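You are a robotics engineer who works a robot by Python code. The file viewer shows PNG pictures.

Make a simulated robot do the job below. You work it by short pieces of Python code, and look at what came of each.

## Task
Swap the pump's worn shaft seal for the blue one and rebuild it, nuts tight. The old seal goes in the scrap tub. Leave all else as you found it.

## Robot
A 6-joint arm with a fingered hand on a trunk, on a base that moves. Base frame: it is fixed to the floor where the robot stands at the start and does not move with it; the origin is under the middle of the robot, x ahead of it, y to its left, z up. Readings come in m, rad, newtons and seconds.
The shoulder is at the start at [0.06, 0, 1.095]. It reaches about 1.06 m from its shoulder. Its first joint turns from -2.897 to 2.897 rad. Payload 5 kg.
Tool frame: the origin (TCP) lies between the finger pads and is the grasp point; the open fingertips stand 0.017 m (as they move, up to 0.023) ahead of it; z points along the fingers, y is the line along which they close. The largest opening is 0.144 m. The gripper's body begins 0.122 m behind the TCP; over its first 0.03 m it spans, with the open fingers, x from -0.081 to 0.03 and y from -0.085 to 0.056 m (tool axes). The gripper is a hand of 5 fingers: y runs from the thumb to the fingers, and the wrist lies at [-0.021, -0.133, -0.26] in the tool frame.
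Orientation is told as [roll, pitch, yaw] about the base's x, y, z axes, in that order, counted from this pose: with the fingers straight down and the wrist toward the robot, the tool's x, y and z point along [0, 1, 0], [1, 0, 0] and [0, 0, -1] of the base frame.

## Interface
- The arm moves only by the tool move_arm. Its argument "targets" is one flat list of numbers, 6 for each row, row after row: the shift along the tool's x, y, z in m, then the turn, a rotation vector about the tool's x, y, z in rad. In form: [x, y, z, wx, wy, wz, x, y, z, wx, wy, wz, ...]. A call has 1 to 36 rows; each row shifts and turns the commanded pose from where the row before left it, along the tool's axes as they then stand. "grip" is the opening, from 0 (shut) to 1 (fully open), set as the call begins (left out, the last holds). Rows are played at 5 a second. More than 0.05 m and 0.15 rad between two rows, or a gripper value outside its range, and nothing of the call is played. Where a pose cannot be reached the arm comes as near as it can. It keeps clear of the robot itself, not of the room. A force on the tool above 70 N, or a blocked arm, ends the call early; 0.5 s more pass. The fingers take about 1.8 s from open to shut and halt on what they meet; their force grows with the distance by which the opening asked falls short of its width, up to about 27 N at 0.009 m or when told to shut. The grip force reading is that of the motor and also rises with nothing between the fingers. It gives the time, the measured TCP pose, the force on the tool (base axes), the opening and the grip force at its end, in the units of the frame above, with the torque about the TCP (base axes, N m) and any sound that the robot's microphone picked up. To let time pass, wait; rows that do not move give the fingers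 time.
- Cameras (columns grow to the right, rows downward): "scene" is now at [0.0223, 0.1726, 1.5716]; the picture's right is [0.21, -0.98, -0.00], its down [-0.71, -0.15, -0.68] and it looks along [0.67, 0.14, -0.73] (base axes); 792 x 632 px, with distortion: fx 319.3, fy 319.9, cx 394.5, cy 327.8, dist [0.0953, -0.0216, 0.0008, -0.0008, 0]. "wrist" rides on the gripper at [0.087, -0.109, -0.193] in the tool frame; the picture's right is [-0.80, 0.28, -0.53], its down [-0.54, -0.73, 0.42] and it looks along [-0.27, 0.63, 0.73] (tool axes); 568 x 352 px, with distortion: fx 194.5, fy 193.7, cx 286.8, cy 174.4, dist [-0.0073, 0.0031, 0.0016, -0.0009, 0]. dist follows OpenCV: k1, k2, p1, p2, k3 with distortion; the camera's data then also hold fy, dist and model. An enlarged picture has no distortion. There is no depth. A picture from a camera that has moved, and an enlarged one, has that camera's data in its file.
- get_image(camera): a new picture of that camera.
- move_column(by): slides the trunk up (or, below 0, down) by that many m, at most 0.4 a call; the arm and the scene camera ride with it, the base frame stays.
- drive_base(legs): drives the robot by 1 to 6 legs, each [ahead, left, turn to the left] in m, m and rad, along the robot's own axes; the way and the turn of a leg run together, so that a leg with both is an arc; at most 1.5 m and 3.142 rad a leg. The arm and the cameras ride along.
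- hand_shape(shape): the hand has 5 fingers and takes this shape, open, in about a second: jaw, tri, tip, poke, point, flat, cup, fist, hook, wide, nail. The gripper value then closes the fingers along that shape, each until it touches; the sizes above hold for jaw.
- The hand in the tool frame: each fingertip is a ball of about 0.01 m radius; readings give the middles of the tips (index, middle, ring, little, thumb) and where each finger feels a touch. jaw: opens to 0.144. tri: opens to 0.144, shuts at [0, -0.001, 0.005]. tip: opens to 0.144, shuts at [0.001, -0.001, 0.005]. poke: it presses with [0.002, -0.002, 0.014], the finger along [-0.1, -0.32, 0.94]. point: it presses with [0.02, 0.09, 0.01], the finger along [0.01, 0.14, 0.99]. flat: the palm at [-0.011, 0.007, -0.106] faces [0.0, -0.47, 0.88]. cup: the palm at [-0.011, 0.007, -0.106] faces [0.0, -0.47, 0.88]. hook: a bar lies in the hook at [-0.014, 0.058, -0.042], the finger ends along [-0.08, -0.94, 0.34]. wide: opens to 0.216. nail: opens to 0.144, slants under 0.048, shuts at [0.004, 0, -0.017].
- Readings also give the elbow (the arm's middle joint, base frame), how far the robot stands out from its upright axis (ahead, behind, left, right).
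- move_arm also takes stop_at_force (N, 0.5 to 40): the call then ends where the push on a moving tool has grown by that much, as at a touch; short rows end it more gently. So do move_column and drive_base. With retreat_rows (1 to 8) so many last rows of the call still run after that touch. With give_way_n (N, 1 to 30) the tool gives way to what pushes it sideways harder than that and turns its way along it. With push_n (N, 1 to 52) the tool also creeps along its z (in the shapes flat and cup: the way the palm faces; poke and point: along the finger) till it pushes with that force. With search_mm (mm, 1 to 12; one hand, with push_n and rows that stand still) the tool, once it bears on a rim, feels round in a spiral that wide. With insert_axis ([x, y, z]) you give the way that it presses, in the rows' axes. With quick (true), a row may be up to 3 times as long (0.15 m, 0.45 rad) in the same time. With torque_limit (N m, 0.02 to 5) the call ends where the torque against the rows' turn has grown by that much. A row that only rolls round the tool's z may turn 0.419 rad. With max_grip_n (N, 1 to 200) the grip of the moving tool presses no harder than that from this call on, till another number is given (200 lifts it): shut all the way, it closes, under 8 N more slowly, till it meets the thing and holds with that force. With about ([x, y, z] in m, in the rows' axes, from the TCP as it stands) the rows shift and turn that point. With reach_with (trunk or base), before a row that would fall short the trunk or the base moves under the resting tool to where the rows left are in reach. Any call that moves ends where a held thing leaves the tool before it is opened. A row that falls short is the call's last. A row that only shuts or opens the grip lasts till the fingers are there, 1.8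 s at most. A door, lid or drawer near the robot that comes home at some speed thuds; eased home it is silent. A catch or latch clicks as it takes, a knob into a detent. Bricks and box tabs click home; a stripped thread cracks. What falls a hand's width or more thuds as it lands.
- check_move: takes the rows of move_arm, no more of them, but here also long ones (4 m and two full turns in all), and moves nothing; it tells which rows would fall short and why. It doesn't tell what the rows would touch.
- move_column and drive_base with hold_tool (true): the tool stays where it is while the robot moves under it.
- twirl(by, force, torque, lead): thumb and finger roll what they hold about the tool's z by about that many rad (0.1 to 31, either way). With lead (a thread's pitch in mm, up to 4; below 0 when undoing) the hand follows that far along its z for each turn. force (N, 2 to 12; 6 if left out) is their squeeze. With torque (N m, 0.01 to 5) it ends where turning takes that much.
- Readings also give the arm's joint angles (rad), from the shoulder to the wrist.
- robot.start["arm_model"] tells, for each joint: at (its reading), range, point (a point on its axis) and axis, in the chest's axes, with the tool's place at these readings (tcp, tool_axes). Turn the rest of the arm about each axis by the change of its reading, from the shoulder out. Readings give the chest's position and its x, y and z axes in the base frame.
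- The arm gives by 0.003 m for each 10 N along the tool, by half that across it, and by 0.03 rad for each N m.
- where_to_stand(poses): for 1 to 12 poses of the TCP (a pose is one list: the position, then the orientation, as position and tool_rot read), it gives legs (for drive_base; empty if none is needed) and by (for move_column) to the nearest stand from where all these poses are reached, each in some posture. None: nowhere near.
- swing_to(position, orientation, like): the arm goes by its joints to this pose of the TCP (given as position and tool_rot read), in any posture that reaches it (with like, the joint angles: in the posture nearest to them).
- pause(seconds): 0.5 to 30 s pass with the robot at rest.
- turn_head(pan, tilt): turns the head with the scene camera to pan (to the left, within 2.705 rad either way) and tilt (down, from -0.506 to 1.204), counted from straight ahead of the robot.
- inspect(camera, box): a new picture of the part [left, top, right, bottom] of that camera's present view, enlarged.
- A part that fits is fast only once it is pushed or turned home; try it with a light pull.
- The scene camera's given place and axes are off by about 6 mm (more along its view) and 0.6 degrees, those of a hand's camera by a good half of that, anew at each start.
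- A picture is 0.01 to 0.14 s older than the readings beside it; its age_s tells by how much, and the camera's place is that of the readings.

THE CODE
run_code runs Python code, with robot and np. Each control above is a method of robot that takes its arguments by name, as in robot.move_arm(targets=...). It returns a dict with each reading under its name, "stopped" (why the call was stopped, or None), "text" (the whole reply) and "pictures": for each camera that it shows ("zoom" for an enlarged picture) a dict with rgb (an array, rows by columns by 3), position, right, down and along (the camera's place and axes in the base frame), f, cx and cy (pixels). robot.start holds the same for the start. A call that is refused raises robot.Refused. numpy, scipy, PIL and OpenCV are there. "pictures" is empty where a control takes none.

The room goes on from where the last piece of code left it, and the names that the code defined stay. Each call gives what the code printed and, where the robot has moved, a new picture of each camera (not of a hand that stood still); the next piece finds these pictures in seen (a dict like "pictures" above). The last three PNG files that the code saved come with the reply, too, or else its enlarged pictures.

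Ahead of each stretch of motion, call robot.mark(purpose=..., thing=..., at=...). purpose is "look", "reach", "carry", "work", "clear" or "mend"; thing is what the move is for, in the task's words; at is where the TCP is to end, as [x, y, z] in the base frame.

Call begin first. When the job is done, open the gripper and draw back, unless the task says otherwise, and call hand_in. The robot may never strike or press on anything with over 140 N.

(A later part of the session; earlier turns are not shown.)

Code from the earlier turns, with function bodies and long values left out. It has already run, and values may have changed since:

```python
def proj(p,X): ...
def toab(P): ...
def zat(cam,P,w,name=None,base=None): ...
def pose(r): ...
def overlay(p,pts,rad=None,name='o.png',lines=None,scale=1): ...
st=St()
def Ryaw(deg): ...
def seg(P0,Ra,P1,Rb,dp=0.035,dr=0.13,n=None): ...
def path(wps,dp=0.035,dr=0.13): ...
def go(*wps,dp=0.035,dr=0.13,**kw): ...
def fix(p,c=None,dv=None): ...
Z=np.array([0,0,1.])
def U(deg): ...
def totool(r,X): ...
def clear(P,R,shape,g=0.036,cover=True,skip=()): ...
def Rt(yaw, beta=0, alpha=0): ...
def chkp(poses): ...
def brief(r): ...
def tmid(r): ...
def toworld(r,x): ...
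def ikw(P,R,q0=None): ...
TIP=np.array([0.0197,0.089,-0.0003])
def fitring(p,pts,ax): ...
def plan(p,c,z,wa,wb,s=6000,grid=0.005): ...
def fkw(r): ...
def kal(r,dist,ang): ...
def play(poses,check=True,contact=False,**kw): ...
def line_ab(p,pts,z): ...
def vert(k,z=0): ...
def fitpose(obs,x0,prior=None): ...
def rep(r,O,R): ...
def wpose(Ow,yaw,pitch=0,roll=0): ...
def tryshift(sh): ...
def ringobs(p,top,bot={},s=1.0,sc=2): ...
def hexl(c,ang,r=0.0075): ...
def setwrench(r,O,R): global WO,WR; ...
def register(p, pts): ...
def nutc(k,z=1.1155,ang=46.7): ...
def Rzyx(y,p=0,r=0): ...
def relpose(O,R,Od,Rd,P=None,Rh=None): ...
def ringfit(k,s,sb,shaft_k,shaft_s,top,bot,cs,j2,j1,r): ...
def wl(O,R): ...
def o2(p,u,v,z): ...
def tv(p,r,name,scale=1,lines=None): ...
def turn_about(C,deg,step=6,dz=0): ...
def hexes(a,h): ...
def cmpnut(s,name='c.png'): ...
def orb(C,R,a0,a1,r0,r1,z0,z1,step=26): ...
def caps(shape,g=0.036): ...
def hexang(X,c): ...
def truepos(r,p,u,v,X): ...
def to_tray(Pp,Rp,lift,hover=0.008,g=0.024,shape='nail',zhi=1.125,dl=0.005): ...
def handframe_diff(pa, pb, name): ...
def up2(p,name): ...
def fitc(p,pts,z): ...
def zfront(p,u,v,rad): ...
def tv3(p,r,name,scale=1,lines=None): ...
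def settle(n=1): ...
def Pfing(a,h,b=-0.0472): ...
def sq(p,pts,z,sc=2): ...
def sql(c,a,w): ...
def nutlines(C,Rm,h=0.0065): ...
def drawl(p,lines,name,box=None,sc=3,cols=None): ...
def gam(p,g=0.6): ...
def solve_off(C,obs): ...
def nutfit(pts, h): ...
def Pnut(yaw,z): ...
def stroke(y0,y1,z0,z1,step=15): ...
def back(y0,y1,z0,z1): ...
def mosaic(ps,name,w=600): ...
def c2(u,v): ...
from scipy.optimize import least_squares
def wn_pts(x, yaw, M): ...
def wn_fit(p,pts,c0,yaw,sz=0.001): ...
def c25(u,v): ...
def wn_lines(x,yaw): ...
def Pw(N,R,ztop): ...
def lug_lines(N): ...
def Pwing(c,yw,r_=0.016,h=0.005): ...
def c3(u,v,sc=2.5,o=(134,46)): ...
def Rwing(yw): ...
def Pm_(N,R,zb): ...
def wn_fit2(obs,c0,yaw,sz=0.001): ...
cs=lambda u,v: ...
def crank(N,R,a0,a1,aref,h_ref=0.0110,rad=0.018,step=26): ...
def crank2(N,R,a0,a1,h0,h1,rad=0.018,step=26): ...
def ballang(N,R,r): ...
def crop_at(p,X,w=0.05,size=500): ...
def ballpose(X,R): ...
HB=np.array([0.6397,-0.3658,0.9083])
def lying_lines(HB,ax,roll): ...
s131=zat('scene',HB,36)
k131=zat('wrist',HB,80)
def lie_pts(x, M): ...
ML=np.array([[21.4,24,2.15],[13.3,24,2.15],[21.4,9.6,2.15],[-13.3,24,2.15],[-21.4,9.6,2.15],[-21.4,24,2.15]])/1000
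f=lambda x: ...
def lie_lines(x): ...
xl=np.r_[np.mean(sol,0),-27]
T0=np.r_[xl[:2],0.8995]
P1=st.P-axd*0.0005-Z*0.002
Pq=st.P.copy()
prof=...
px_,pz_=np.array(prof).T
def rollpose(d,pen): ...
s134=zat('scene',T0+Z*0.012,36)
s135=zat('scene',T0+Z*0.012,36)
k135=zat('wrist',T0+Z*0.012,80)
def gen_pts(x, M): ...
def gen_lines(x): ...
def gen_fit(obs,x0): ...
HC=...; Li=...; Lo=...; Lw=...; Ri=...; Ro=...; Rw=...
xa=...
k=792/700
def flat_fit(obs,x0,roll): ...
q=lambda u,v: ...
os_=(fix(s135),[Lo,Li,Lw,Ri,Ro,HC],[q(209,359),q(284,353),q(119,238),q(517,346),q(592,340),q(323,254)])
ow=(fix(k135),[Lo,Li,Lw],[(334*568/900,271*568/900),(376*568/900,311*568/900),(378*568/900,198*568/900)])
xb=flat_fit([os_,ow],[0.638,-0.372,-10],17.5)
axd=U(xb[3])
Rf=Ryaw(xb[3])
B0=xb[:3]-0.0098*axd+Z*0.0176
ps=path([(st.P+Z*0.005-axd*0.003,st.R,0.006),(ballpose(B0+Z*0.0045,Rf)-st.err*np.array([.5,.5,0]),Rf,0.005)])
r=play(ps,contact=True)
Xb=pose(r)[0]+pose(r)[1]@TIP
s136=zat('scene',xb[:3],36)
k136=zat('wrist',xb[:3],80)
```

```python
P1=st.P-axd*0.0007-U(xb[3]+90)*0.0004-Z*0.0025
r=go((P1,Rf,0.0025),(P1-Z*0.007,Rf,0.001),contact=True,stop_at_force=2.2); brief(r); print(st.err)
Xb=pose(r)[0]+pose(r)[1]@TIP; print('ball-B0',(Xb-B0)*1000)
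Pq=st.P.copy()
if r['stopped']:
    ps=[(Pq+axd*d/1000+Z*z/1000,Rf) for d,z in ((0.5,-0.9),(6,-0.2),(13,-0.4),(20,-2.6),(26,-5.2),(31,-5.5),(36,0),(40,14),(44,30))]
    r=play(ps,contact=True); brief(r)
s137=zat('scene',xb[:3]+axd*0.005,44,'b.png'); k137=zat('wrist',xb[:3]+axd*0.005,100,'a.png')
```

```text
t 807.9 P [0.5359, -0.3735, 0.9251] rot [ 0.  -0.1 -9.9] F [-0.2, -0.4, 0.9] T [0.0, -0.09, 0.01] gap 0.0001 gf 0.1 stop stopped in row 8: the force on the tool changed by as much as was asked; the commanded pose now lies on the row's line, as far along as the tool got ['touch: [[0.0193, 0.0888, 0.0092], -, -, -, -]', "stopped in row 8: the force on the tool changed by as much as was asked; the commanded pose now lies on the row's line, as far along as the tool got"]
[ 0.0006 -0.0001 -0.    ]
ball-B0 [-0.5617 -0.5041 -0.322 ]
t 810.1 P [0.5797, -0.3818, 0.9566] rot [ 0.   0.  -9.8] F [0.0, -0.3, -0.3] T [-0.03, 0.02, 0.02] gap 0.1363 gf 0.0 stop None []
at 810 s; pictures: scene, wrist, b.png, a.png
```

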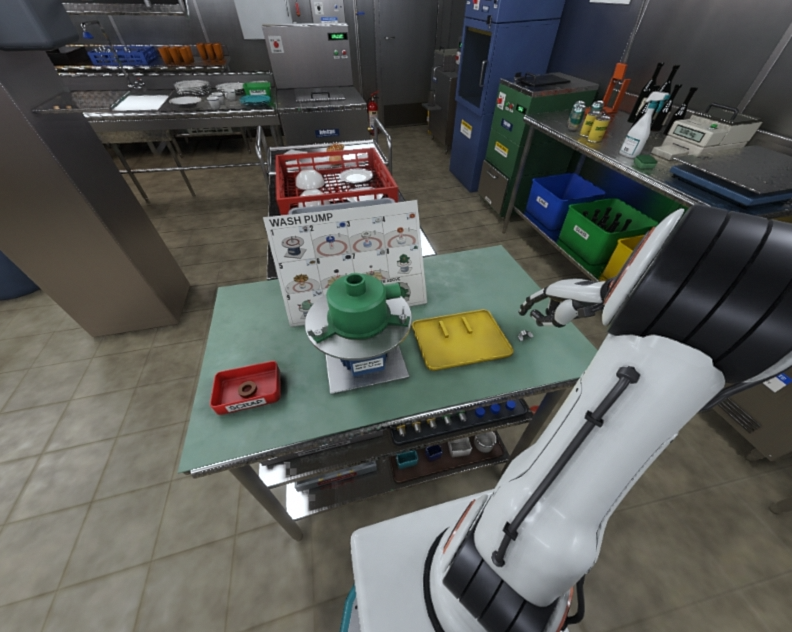

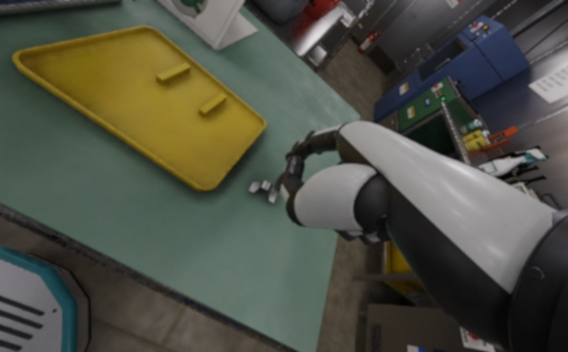

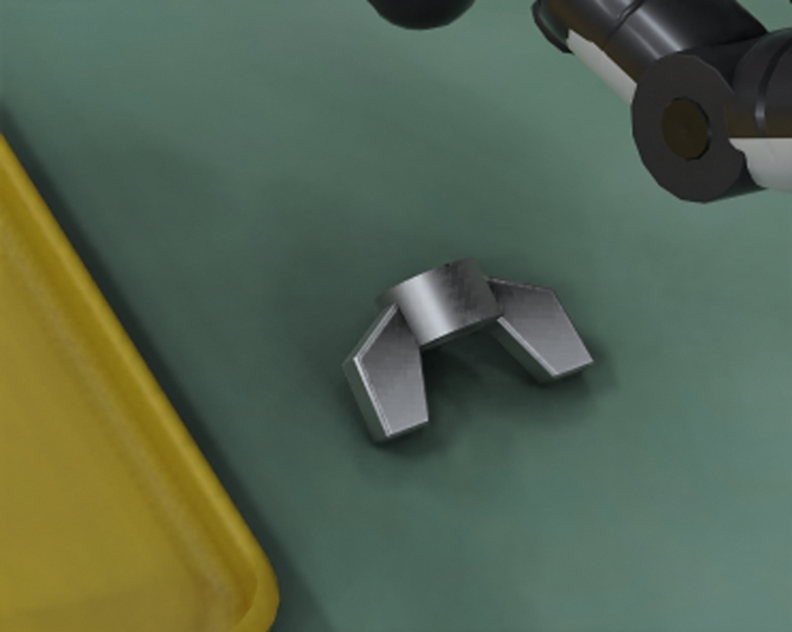

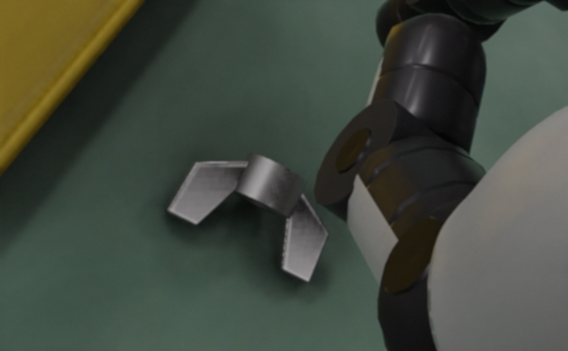

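```python
Fw,Fs=fix(k137),fix(s137)
uw=np.array([(168,209),(196,223),(196,162),(282,269),(328,234),(308,281)]); us=np.array([(388,436),(429,422),(355,355),(554,378),(553,290),(594,360)])
sol=[]
for F_,u_ in ((Fw,uw),(Fs,us)):
    s=least_squares(lambda x: (proj(F_,lie_pts(np.r_[x,-27],ML))-u_).ravel(),xl[:3],x_scale=[.001,.001,1]); print(s.x,s.fun.round(1)); sol.append(s.x)
xl=np.r_[np.mean(sol,0),-27]; axd=U(xl[2]); T0=np.r_[xl[:2],0.8995]; Rf=Ryaw(xl[2])
B0=T0-0.0235*axd+Z*0.0225
ps=path([(ballpose(B0+Z*0.026+axd*0.012,Rf),Rf,0.025),(ballpose(B0+Z*0.008,Rf),Rf,0.011),(ballpose(B0,Rf),Rf,0.004)])
print(chkp(ps))
r=play(ps,contact=True); brief(r); print(st.err)
Xb=pose(r)[0]+pose(r)[1]@TIP; print('ball-B0',(Xb-B0)*1000)
s138=zat('scene',T0+Z*0.012,36); k138=zat('wrist',T0+Z*0.012,80)
overlay(gam(fix(s138),0.7),[Xb],0.0098,'b.png',lines=lie_lines(xl),scale=1)
overlay(gam(fix(k138),0.7),[Xb],0.0098,'a.png',lines=lie_lines(xl),scale=2)
```

```text
[ 0.6347 -0.3663 -5.2225] [ 0.   0.5 -0.6  0.7 -1.6 -1.8 -0.  -0.4  3.2 -0.  -0.6  0.8]
[ 0.6365 -0.3677 -5.0763] [ 1.2 -0.6 -0.8 -0.5 -3.   3.4  0.9 -1.8  2.6 -3.2 -0.8  2.6]
every row is in reach
t 811.9 P [0.5223, -0.3767, 0.9223] rot [-0.2  0.1 -5.3] F [0.1, -0.3, 0.6] T [-0.03, 0.01, 0.01] gap 0.1363 gf 0.2 stop None []
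[ 0.0005 -0.0002  0.0006]
ball-B0 [ 0.5407 -0.3917  0.3629]
at 812 s; pictures: scene, wrist, b.png, a.png
```

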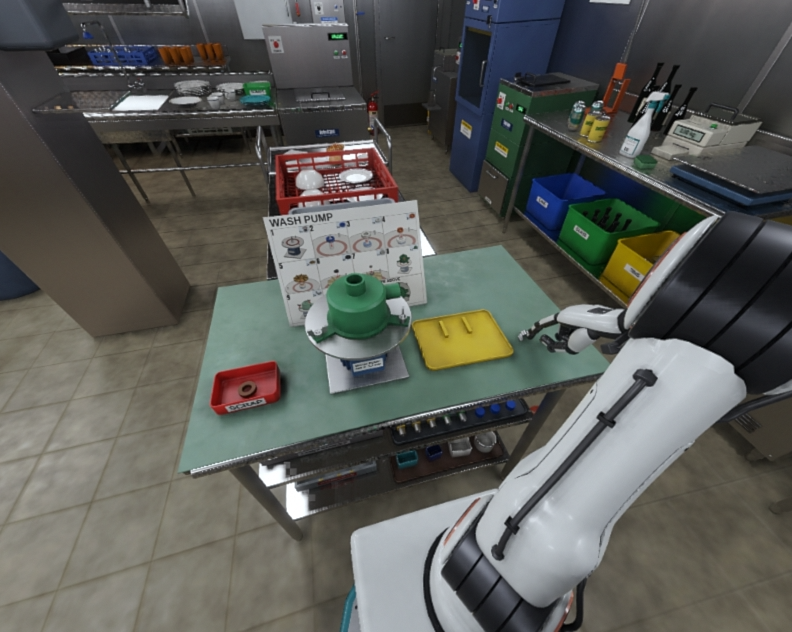

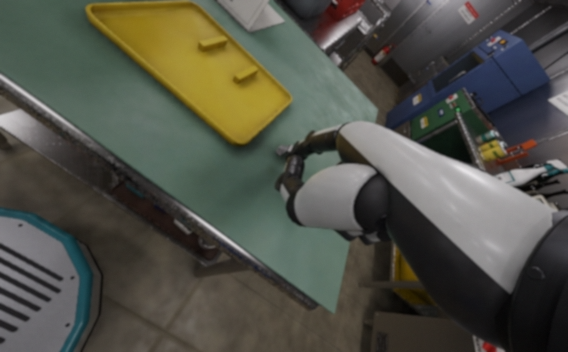

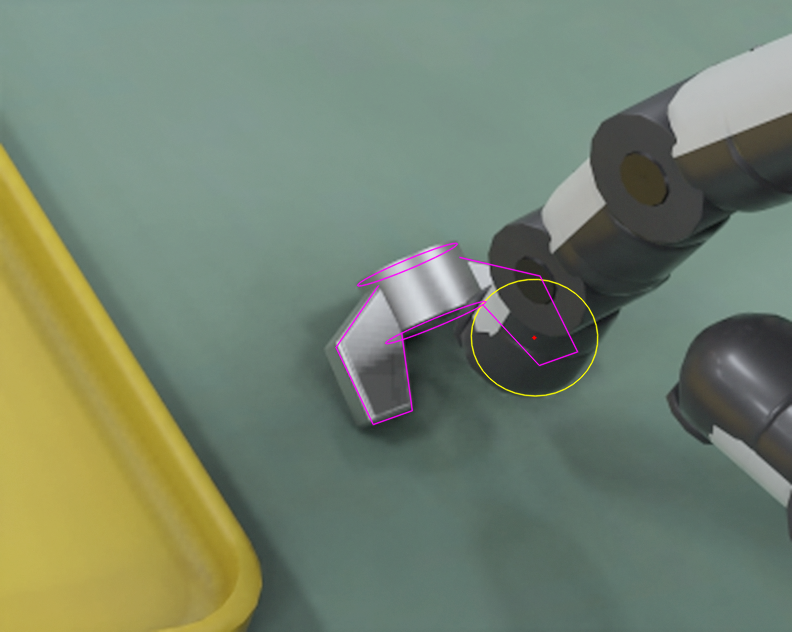

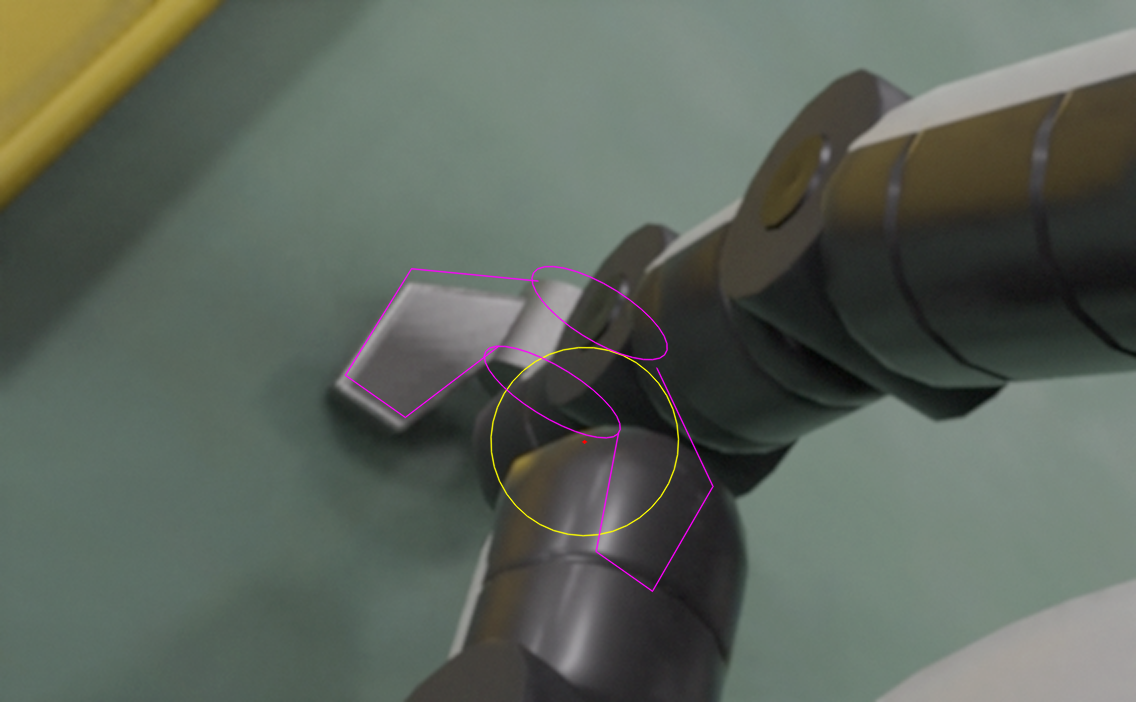

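```python
Pq=st.P.copy()
ps=[(Pq+axd*d/1000+Z*z/1000,Rf) for d,z in ((4,-0.5),(7.5,-0.5),(11,-0.3),(14.5,0.2),(18,1.0),(21.5,1.8),(24,2.2))]
r=play(ps,contact=True); brief(r); print(st.err)
s139=zat('scene',T0+Z*0.012,36,'b.png'); k139=zat('wrist',T0+Z*0.012,80,'a.png')
```

```text
t 813.8 P [0.546, -0.3775, 0.9242] rot [-0.2  0.1 -5.3] F [0.4, -0.3, -0.7] T [-0.03, 0.01, 0.04] gap 0.1363 gf 0.0 stop None []
[0.0003 0.0012 0.0003]
at 814 s; pictures: scene, wrist, b.png, a.png
```

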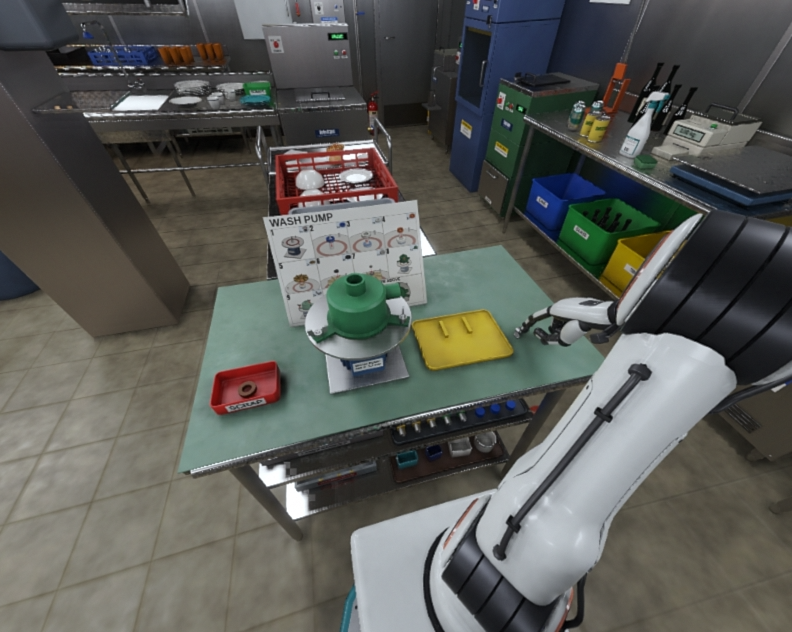

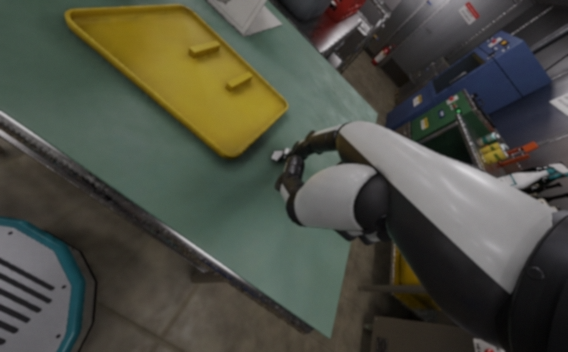

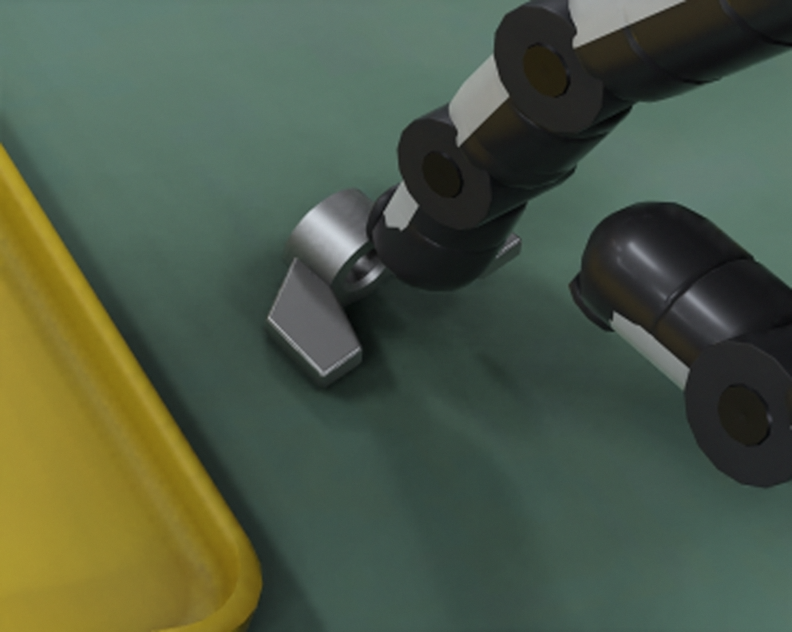

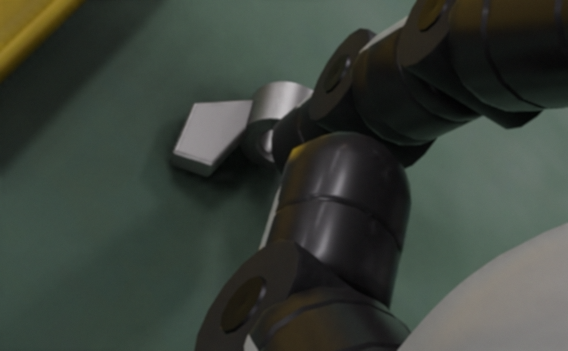

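```python
os_=(fix(s139),[Lo,Li,Lw,Ro],[(322,376),(361,349),(268,320),(521,238)])
ow=(fix(k139),[Lo,Li,Lw],[(173,152),(210,165),(194,103)])
x1=flat_fit([os_],[0.657,-0.366,-5],-17.5); x2=flat_fit([ow],[0.657,-0.366,-5],-17.5); xb=flat_fit([os_,ow],[0.657,-0.366,-5],-17.5)
print(toab(xb[:3]))
def Rba(yaw,beta,alpha):   # lean about the pinch axis first, then sideways
    return Rt(yaw,beta,alpha)
q0=np.array(st.r['joint angles'])
hd=xb[3]
Pp=xb[:3]-0.0165*U(hd)
for yaw,be,al in ((hd-90,0,-12),(hd-90,-57,-5),(-60,-57,-5),(-30,-57,-5),(-10,-57,-5),(20,-57,-5),(50,-60,-5)):
    R_=Rt(yaw,be,al); q=q0.copy()
    for P_,Rr in seg(st.P,st.R,Pp,Rt(hd-90,0,-12),n=10)+seg(Pp,Rt(hd-90,0,-12),Pp+Z*0.015,R_,n=12): q,e=ikw(P_,Rr,q)
    cam=Pp+Z*0.012+R_@np.array([0.087,-0.109,-0.193])
    print(round(yaw),be,al,np.round(q,2),round(e,4),'cam ab',np.round(toab(cam),3),round(cam[2]-0.8995,3))
```

```text
[  0.6578  -0.3648   0.9083   1.1082   0.     -17.5   ] [ 2.  -1.4  0.5 -0.2 -3.2  0.9  0.7  0.7]
[  0.6556  -0.3659   0.9083  -2.4501   0.     -17.5   ] [ 0.7 -1.  -0.1 -0.  -0.7  1.1]
[  0.6575  -0.3647   0.9083   1.2022   0.     -17.5   ] [ 2.8 -0.2  1.3  0.9 -2.6  2.1  1.3  1.5  2.8 -2.1  2.6 -2.8 -2.2 -2.1]
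[ 0.7231 -0.2062]
-89 0 -12 [ 0.58  0.38  0.    1.81 -0.67  0.79  0.86] 0.0 cam ab [ 0.775 -0.124] 0.232
-89 -57 -5 [ 0.29  0.93  0.    1.2  -1.58  1.89  0.33] 0.0 cam ab [ 0.884 -0.056] 0.062
-60 -57 -5 [ 0.23  0.64  0.    1.71 -1.65  1.35  0.61] 0.0 cam ab [0.788 0.01 ] 0.062
-30 -57 -5 [ 0.29  0.4   0.    2.13 -2.07  0.89  0.95] 0.0 cam ab [0.667 0.021] 0.062
-10 -57 -5 [ 0.43  0.28  0.    2.32 -2.68  0.68  1.33] 0.0 cam ab [ 0.59  -0.007] 0.062
20 -57 -5 [ 0.47  0.19  0.    2.3  -2.86  0.34  1.34] 0.093 cam ab [ 0.504 -0.093] 0.062
50 -60 -5 [ 0.44  0.15  0.    2.24 -2.86  0.03  1.14] 0.2005 cam ab [ 0.471 -0.21 ] 0.051
at 814 s; pictures: none, as the robot has not moved
```

```python
hd=0.5; Ft=np.array([0.6568,-0.3651,0.8995]); e_=U(hd); w_=U(hd+90)
bp=lambda h,r_,z: ballpose(Ft-e_*h/1000+w_*r_/1000+Z*z/1000,Rf)
ps=path([(bp(23,-2,31),Rf,0.008),(bp(17,-17.5,31),Rf,0.01),(bp(16.5,-18.5,25),Rf,0.006),(bp(16.5,-22.5,14.6),Rf,0.0035)])
r=play(ps,contact=True); brief(r); print(st.err)
ps=path([(st.P+Z*0.006,Rf,0.003),(st.P+Z*0.03,Rf,0.012)])
Rv=Rt(hd-90,0,-12.5); NC=np.array([0.0,-0.0005,-0.0070])   # middle between the nails' edges
Cw=Ft-e_*0.0165-w_*0.0054+Z*0.0088
Pv=Cw-Z*0.0022-Rv@NC
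ps+=seg(ps[-1][0],Rf,Pv+Z*0.075,Rv,0.03)
print(chkp(ps))
r=play(ps,contact=True); brief(r)
r=robot.hand_shape(shape='nail'); st.r=r
k140=zat('wrist',Cw,70); s140=zat('scene',Cw,36)
xc=np.r_[Ft[:2]-w_[:2]*0.0054,0.9083,hd,0,17.5]
drawl(gam(fix(k140),0.7),gen_lines(xc),'a.png',(134,46,434,306),sc=2.5)
drawl(gam(fix(s140),0.7),gen_lines(xc),'b.png',(220,170,580,460),sc=2)
```

```text
t 816.1 P [0.5515, -0.3989, 0.914] rot [-0.1 -0.3 -5.3] F [0.3, 0.1, 2.3] T [0.02, -0.22, 0.03] gap 0.0 gf 0.2 stop None ['touch: [[0.0255, 0.0945, 0.0063], -, -, -, -]']
[0.0014 0.0005 0.0002]
every row is in reach
t 820.7 P [0.6413, -0.3686, 0.9729] rot [ -0.4  12.7 -89.7] F [0.1, 0.1, -0.6] T [-0.01, 0.02, 0.0] gap 0.0 gf 0.0 stop None []
at 822 s; pictures: scene, wrist, a.png, b.png
```

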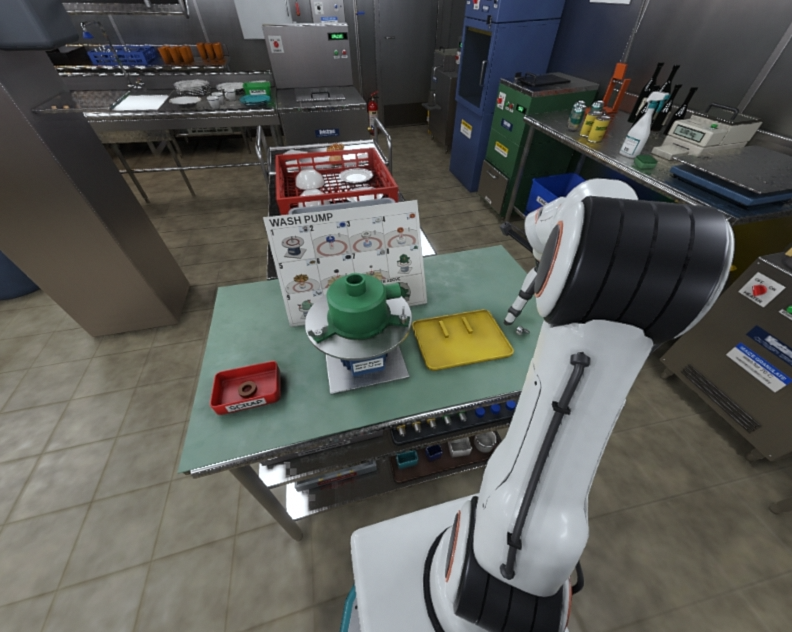

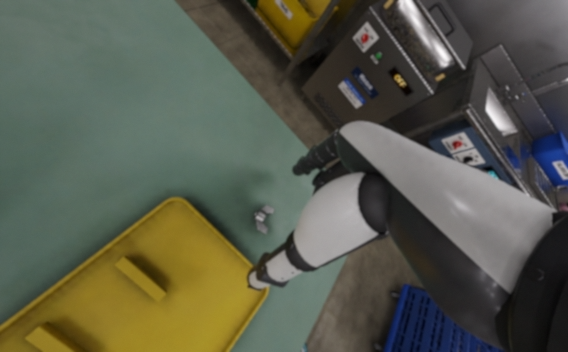

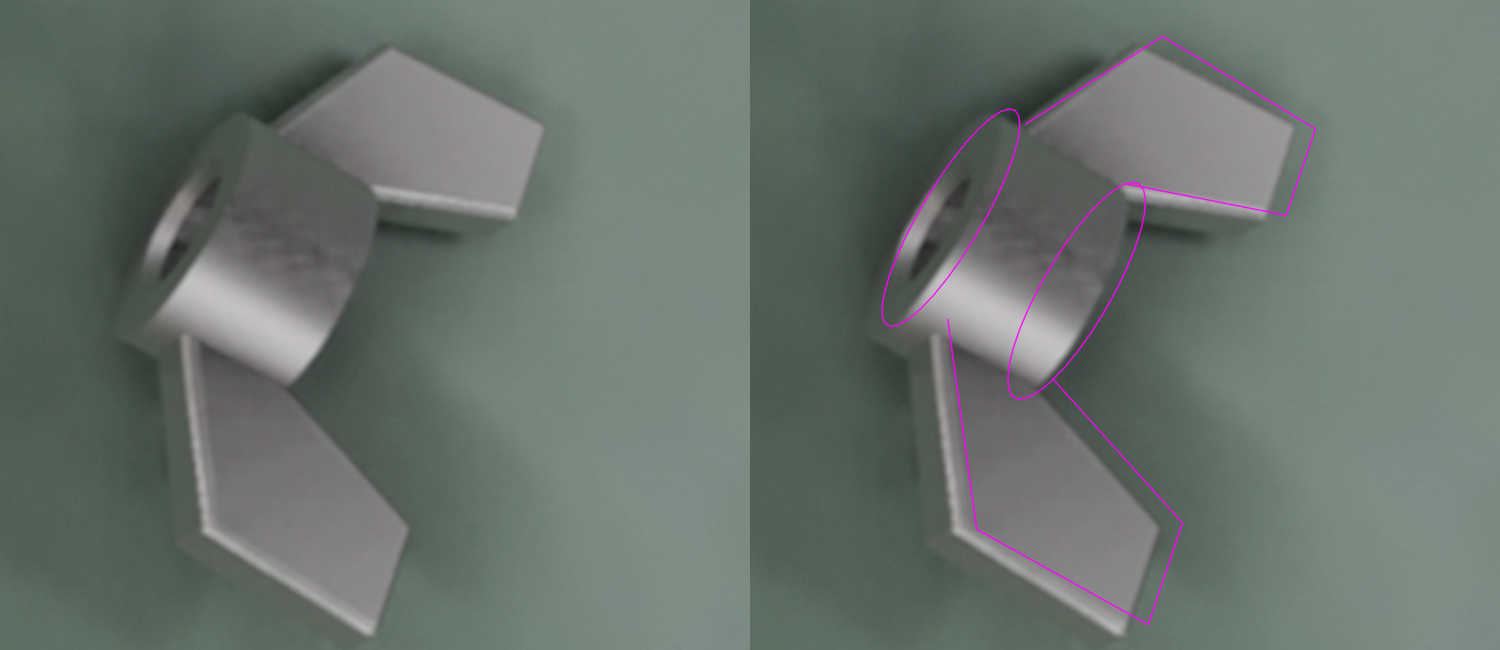

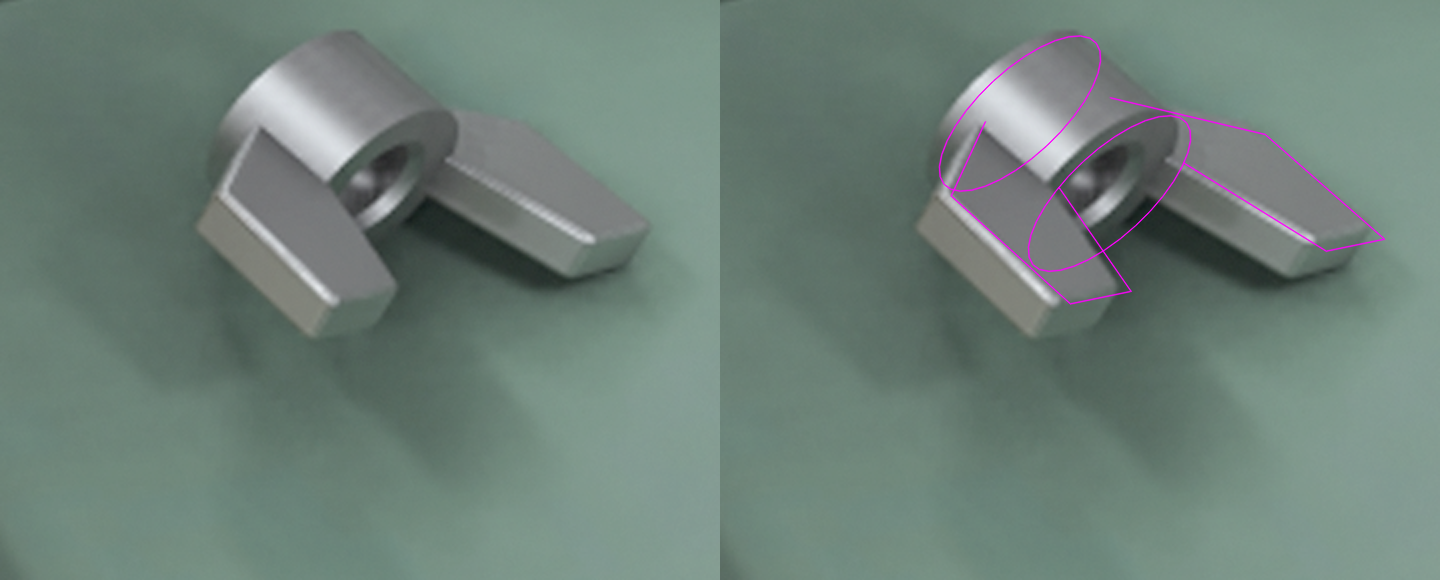

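```python
ow=(fix(k140),[Lo,Li,Lw,Ri,Rw,Ro],[c3(375,634),c3(410,528),c3(203,533),c3(517,215),c3(390,44),c3(547,125)])
xc=flat_fit([ow],xc[[0,1,3]],17.5); hd=xc[3]; e_=U(hd)
Rv=Rt(hd-90,0,-12.5)
Cw=xc[:3]-e_*0.0165
Pv=Cw-Z*0.0022-Rv@NC
robot.mark(purpose='mend',thing='fallen wing nut, to lift it by both wing edges',at=[float(x) for x in Pv])
r=go((Pv+Z*0.03,Rv,0.008),(Pv+Z*0.013,Rv,0.005),grip=0.047/0.144,contact=True); brief(r); print(st.err,r['fingertips'])
k141=zat('wrist',Cw+Z*0.005,110); s141=zat('scene',Cw+Z*0.005,50)
Xt=[toworld(r,np.array(r['fingertips'][i])) for i in (0,4)]
overlay(gam(fix(k141),0.7),Xt,0.0098,'a.png',lines=gen_lines(xc),scale=2)
overlay(gam(fix(s141),0.7),Xt,0.0098,'b.png',lines=gen_lines(xc),scale=1)
```

```text
[ 0.6582 -0.3694  0.9083  0.7356  0.     17.5   ] [ 0.6 -1.8  0.4 -0.3  0.3  0.7 -0.7  1.2  0.3 -2.  -1.   2.4]
t 824.2 P [0.6434, -0.3681, 0.9104] rot [ -0.4  12.7 -89.2] F [0.1, 0.1, 0.2] T [0.0, -0.02, -0.02] gap 0.0448 gf 0.1 stop None []
[ 0.0017  0.0005 -0.0018] [[0.0023, 0.0329, -0.016], [-0.0126, -0.0051, -0.0672], [-0.0352, -0.0097, -0.0779], [-0.0519, -0.0118, -0.0879], [0.0018, -0.0358, -0.0181]]
at 824 s; pictures: scene, wrist, a.png, b.png
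```

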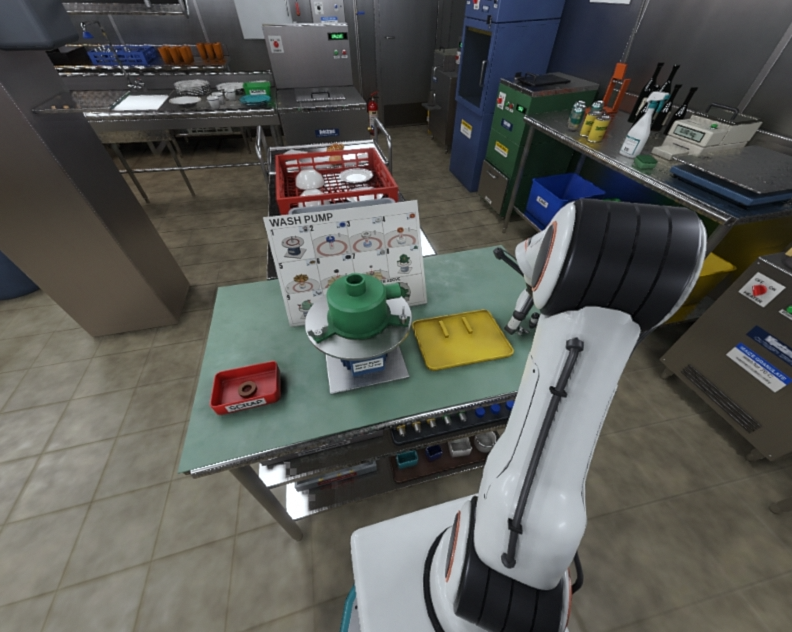

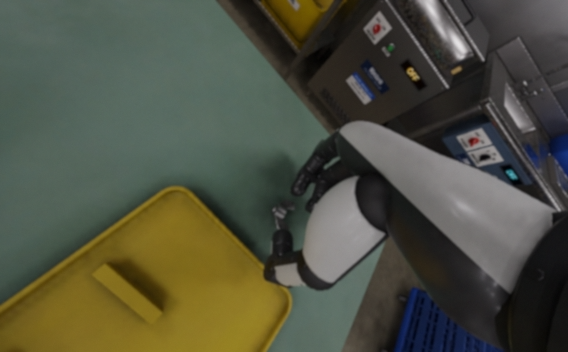

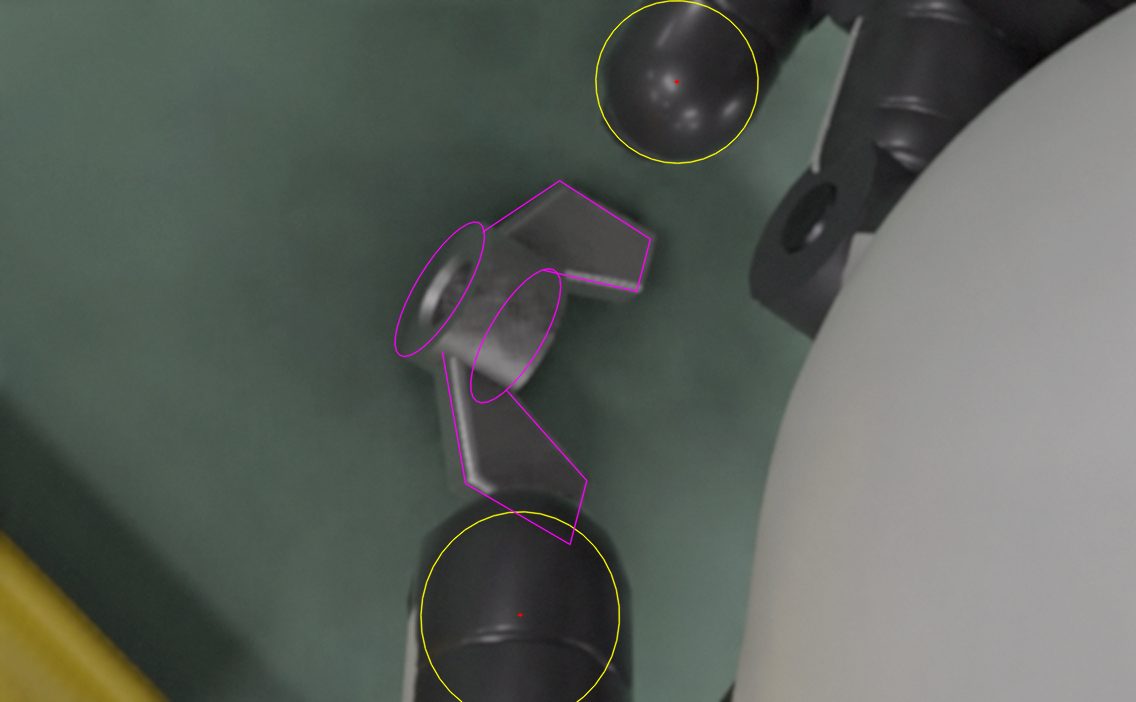

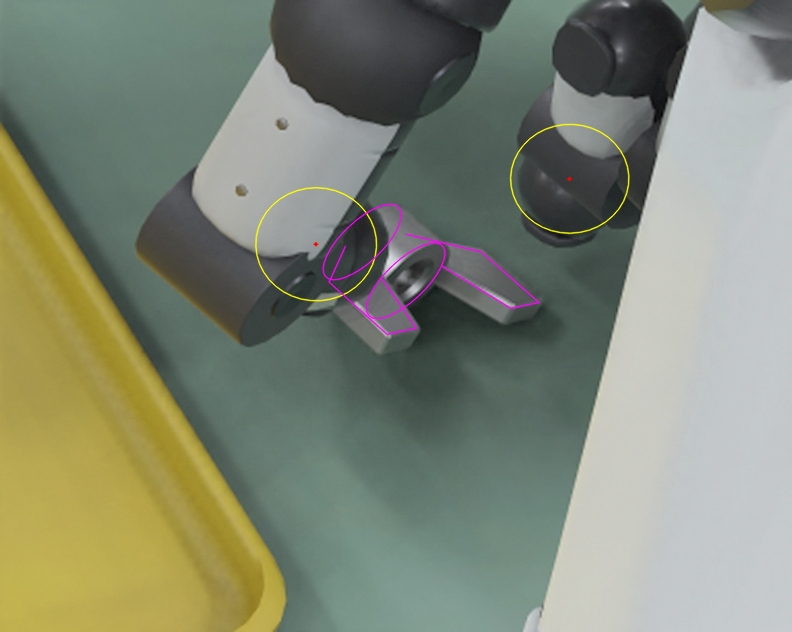

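```python
P1=Pv+np.array([-0.0031,0.0002,0.006])
r=go((P1,Rv,0.004),(P1-Z*0.009,Rv,0.0015),contact=True,stop_at_force=2.5); brief(r); print(st.err,r['fingertips'],totool(r,Cw))
k142=zat('wrist',Cw+Z*0.003,110); s142=zat('scene',Cw+Z*0.003,50)
Xt=[toworld(r,np.array(r['fingertips'][i])) for i in (0,4)]
overlay(gam(fix(k142),0.7),Xt,0.0098,'a.png',lines=gen_lines(xc),scale=2)
overlay(gam(fix(s142),0.7),Xt,0.0098,'b.png',lines=gen_lines(xc),scale=1)
```

```text
t 825.9 P [0.6391, -0.3685, 0.9023] rot [ -0.4  12.6 -89.2] F [-0.8, -0.5, 2.0] T [0.0, 0.0, 0.03] gap 0.0446 gf 0.0 stop stopped in row 6: the force on the tool changed by as much as was asked; the commanded pose now lies on the row's line, as far along as the tool got ['touch: [[0.005, 0.0397, -0.0074], -, -, -, -]', "stopped in row 6: the force on the tool changed by as much as was asked; the commanded pose now lies on the row's line, as far along as the tool got"]
[ 0.0005 -0.0001 -0.    ] [[0.0023, 0.0329, -0.016], [-0.0126, -0.0051, -0.0672], [-0.0352, -0.0097, -0.0779], [-0.0519, -0.0118, -0.0879], [0.0018, -0.0358, -0.0181]] [ 0.0025 -0.0002 -0.0061]
at 826 s; pictures: scene, wrist, a.png, b.png
```

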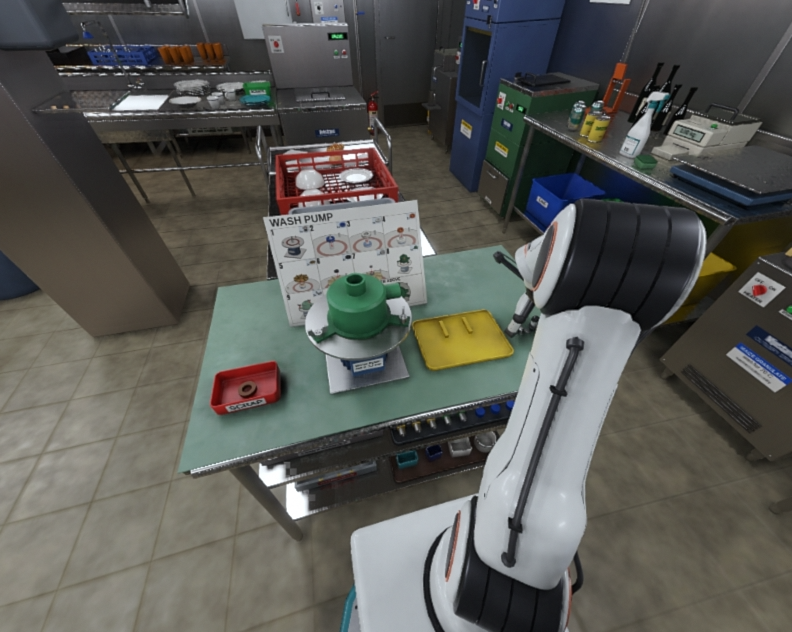

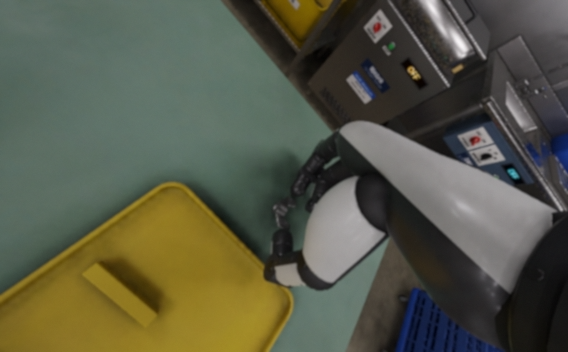

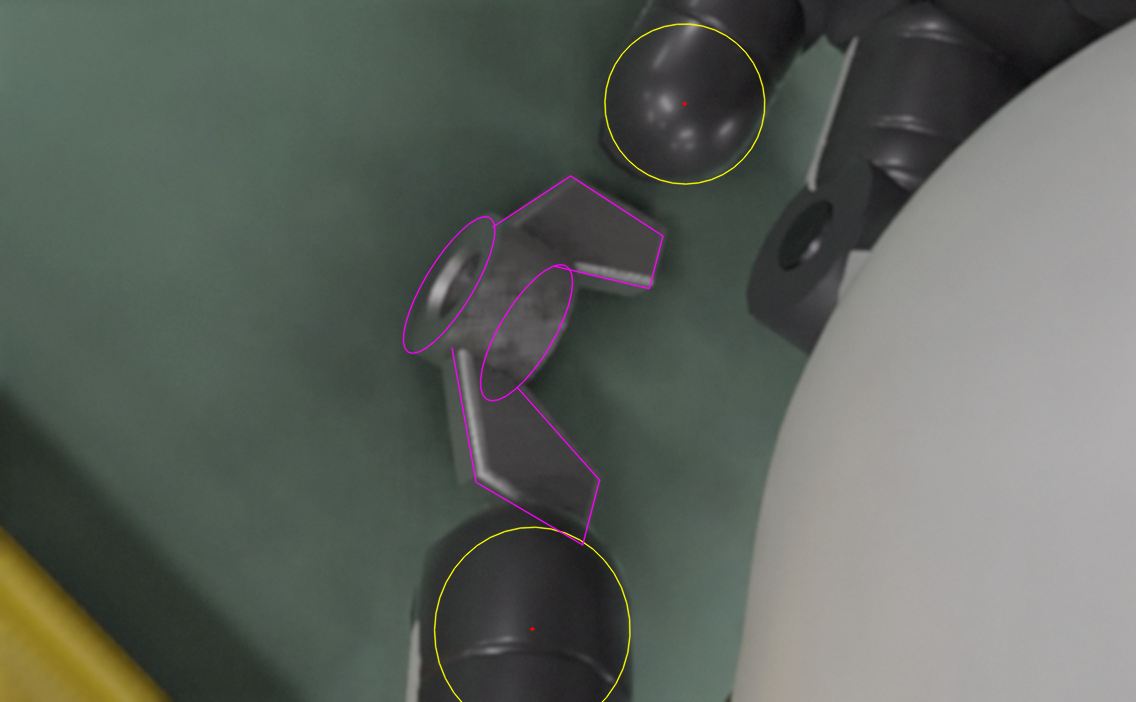

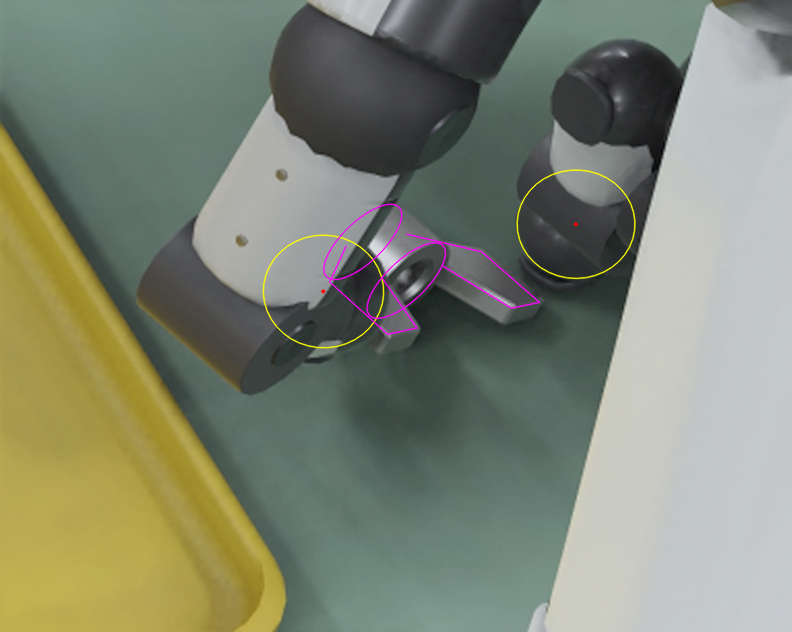

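```python
Pa=st.P+np.array([0.0004,0,-0.0014])
r=play([(Pa,Rv)]*6,grip=0,max_grip_n=6,contact=True); brief(r); print(r['fingertips'],totool(r,Cw))
k143=zat('wrist',Cw+Z*0.003,110)
r=go((Pa+Z*0.006,Rv,0.002),(Pa+Z*0.014,Rv,0.004),contact=True); brief(r); print(r['fingertips'])
k144=zat('wrist',Cw+Z*0.015,110); s144=zat('scene',Cw+Z*0.015,50,'b.png')
mosaic([k143,k144],'a.png',760)
```

```text
t 827.6 P [0.6404, -0.3683, 0.9011] rot [ -0.4  12.6 -89.2] F [1.2, 0.4, 1.8] T [-0.08, -0.03, 0.05] gap 0.0367 gf 5.8 stop None ['mean force: [0.09, -0.41, 2.02]', 'touch: [[-0.0013, 0.0251, -0.0076], -, -, -, [-0.002, -0.0211, -0.0084]]']
[[0.0031, 0.0283, -0.0159], [-0.0122, -0.0049, -0.0809], [-0.0356, -0.0083, -0.0909], [-0.052, -0.0093, -0.098], [0.0031, -0.03, -0.0188]] [ 0.0012 -0.0003 -0.0073]
t 829.5 P [0.6384, -0.3686, 0.9161] rot [ -0.4  12.7 -89.2] F [-0.2, -0.1, 0.4] T [-0.01, -0.03, 0.0] gap 0.0364 gf 6.4 stop None ['touch: [[-0.0035, 0.022, -0.0069], -, -, -, [-0.0016, -0.0222, -0.0076]]']
[[0.0031, 0.0283, -0.0159], [-0.0121, -0.003, -0.0833], [-0.0348, -0.0066, -0.0931], [-0.0516, -0.0083, -0.0999], [0.0031, -0.03, -0.0188]]
at 830 s; pictures: scene, wrist, b.png, a.png
```

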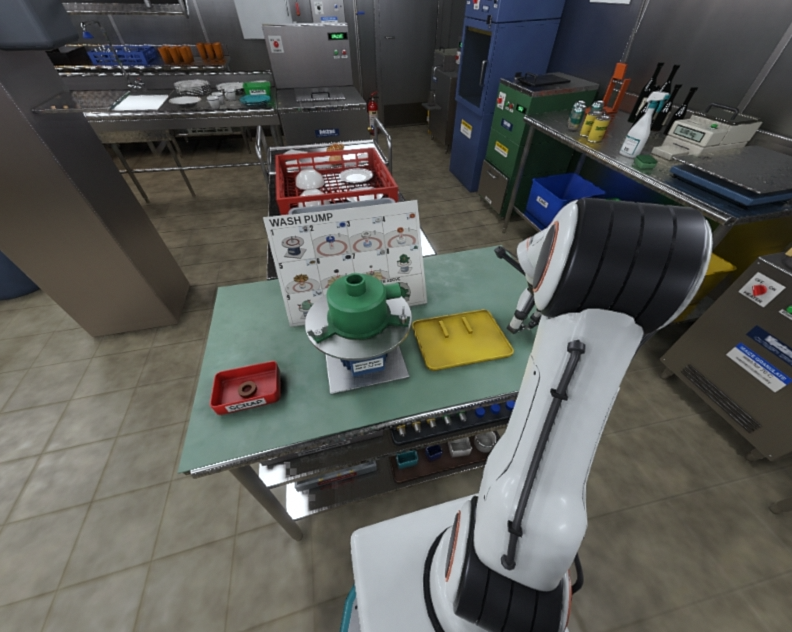

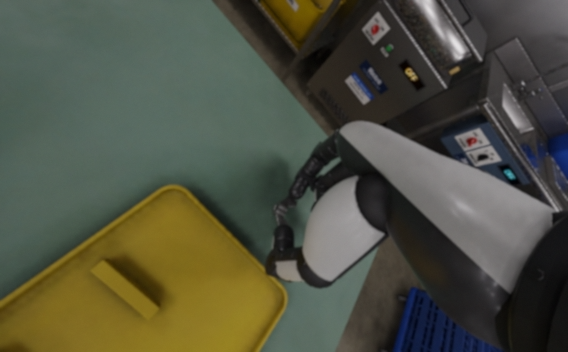

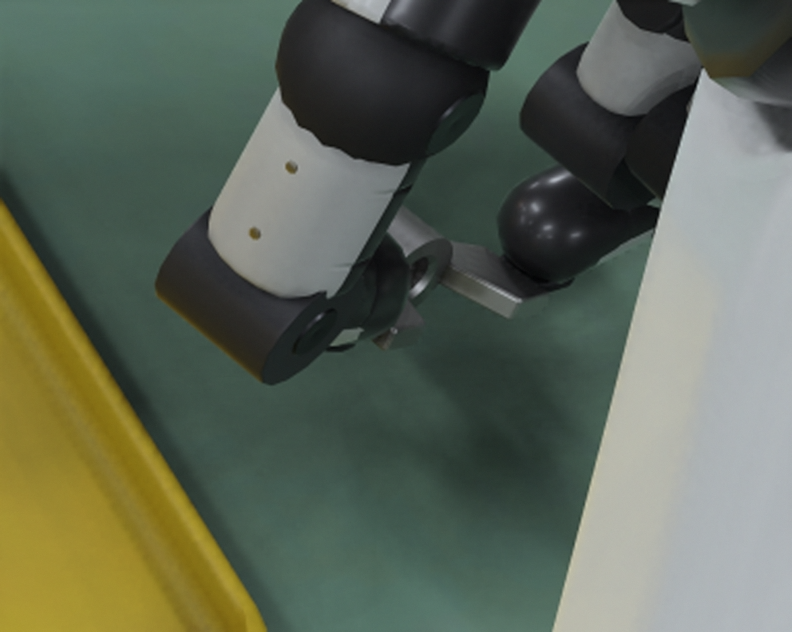

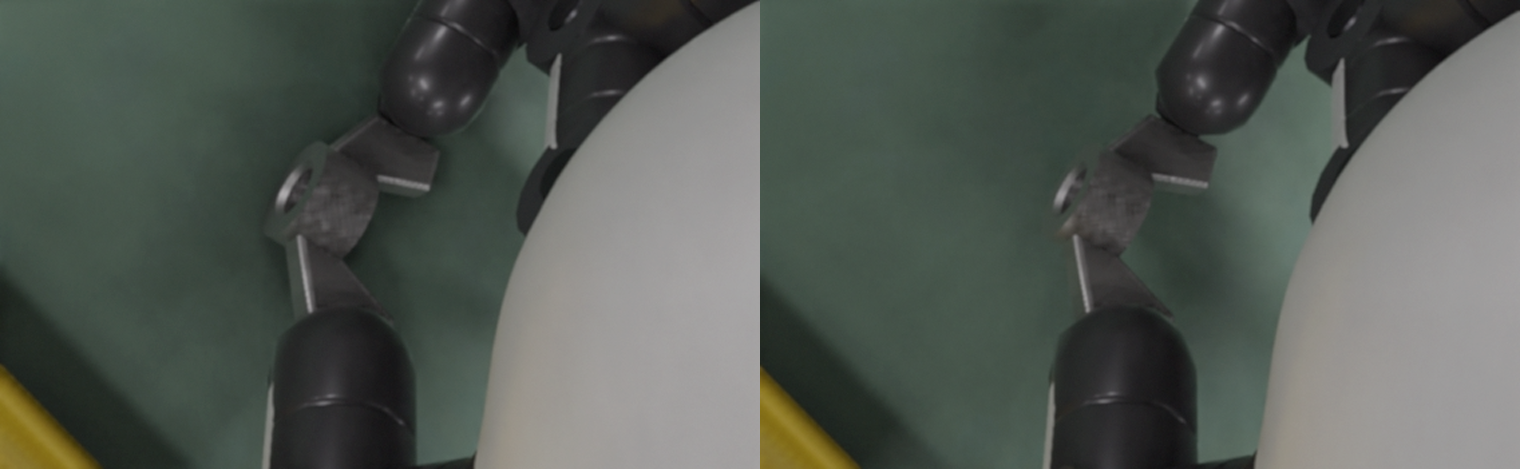

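```python
NC=np.array([0.0,0.0,-0.0072])
C0=st.P+st.R@NC; C1=np.array([0.632,-0.418,0.8995+0.030])
ps=[]
for k in range(1,11):
    f=k/10; R_=Rt(hd-90,-60*f,-12.5+8.5*f); C_=C0+(C1-C0)*min(1,f*1.5)+Z*0.004*np.sin(np.pi*f); ps.append((C_-R_@NC,R_))
print(chkp(ps),[clear(P,R,'nail',0.037)for P,R in ps[::3]]); Rz=ps[-1][1]
print('cam height',(ps[-1][0]+Rz@np.array([0.087,-0.109,-0.193]))[2]-0.8995)
r=play(ps,contact=True); brief(r); print(st.err)
Cn=toworld(r,NC)
k145=zat('wrist',Cn,110,'a.png'); s145=zat('scene',Cn,50,'b.png')
```

```text
every row is in reach [(0.0165, 'table'), (0.0222, 'table'), (0.0236, 'table'), (0.0189, 'table')]
cam height 0.05511648048708928
t 832.0 P [0.6277, -0.4174, 0.9241] rot [-60.1   4.2 -89.2] F [0.2, -0.7, -0.6] T [-0.02, 0.04, -0.01] gap 0.0364 gf 5.7 stop None ['touch: [[-0.0031, 0.0221, -0.0071], -, -, -, [-0.003, -0.0222, -0.0064]]']
[ 0.0019  0.0004 -0.0018]
at 832 s; pictures: scene, wrist, a.png, b.png
```

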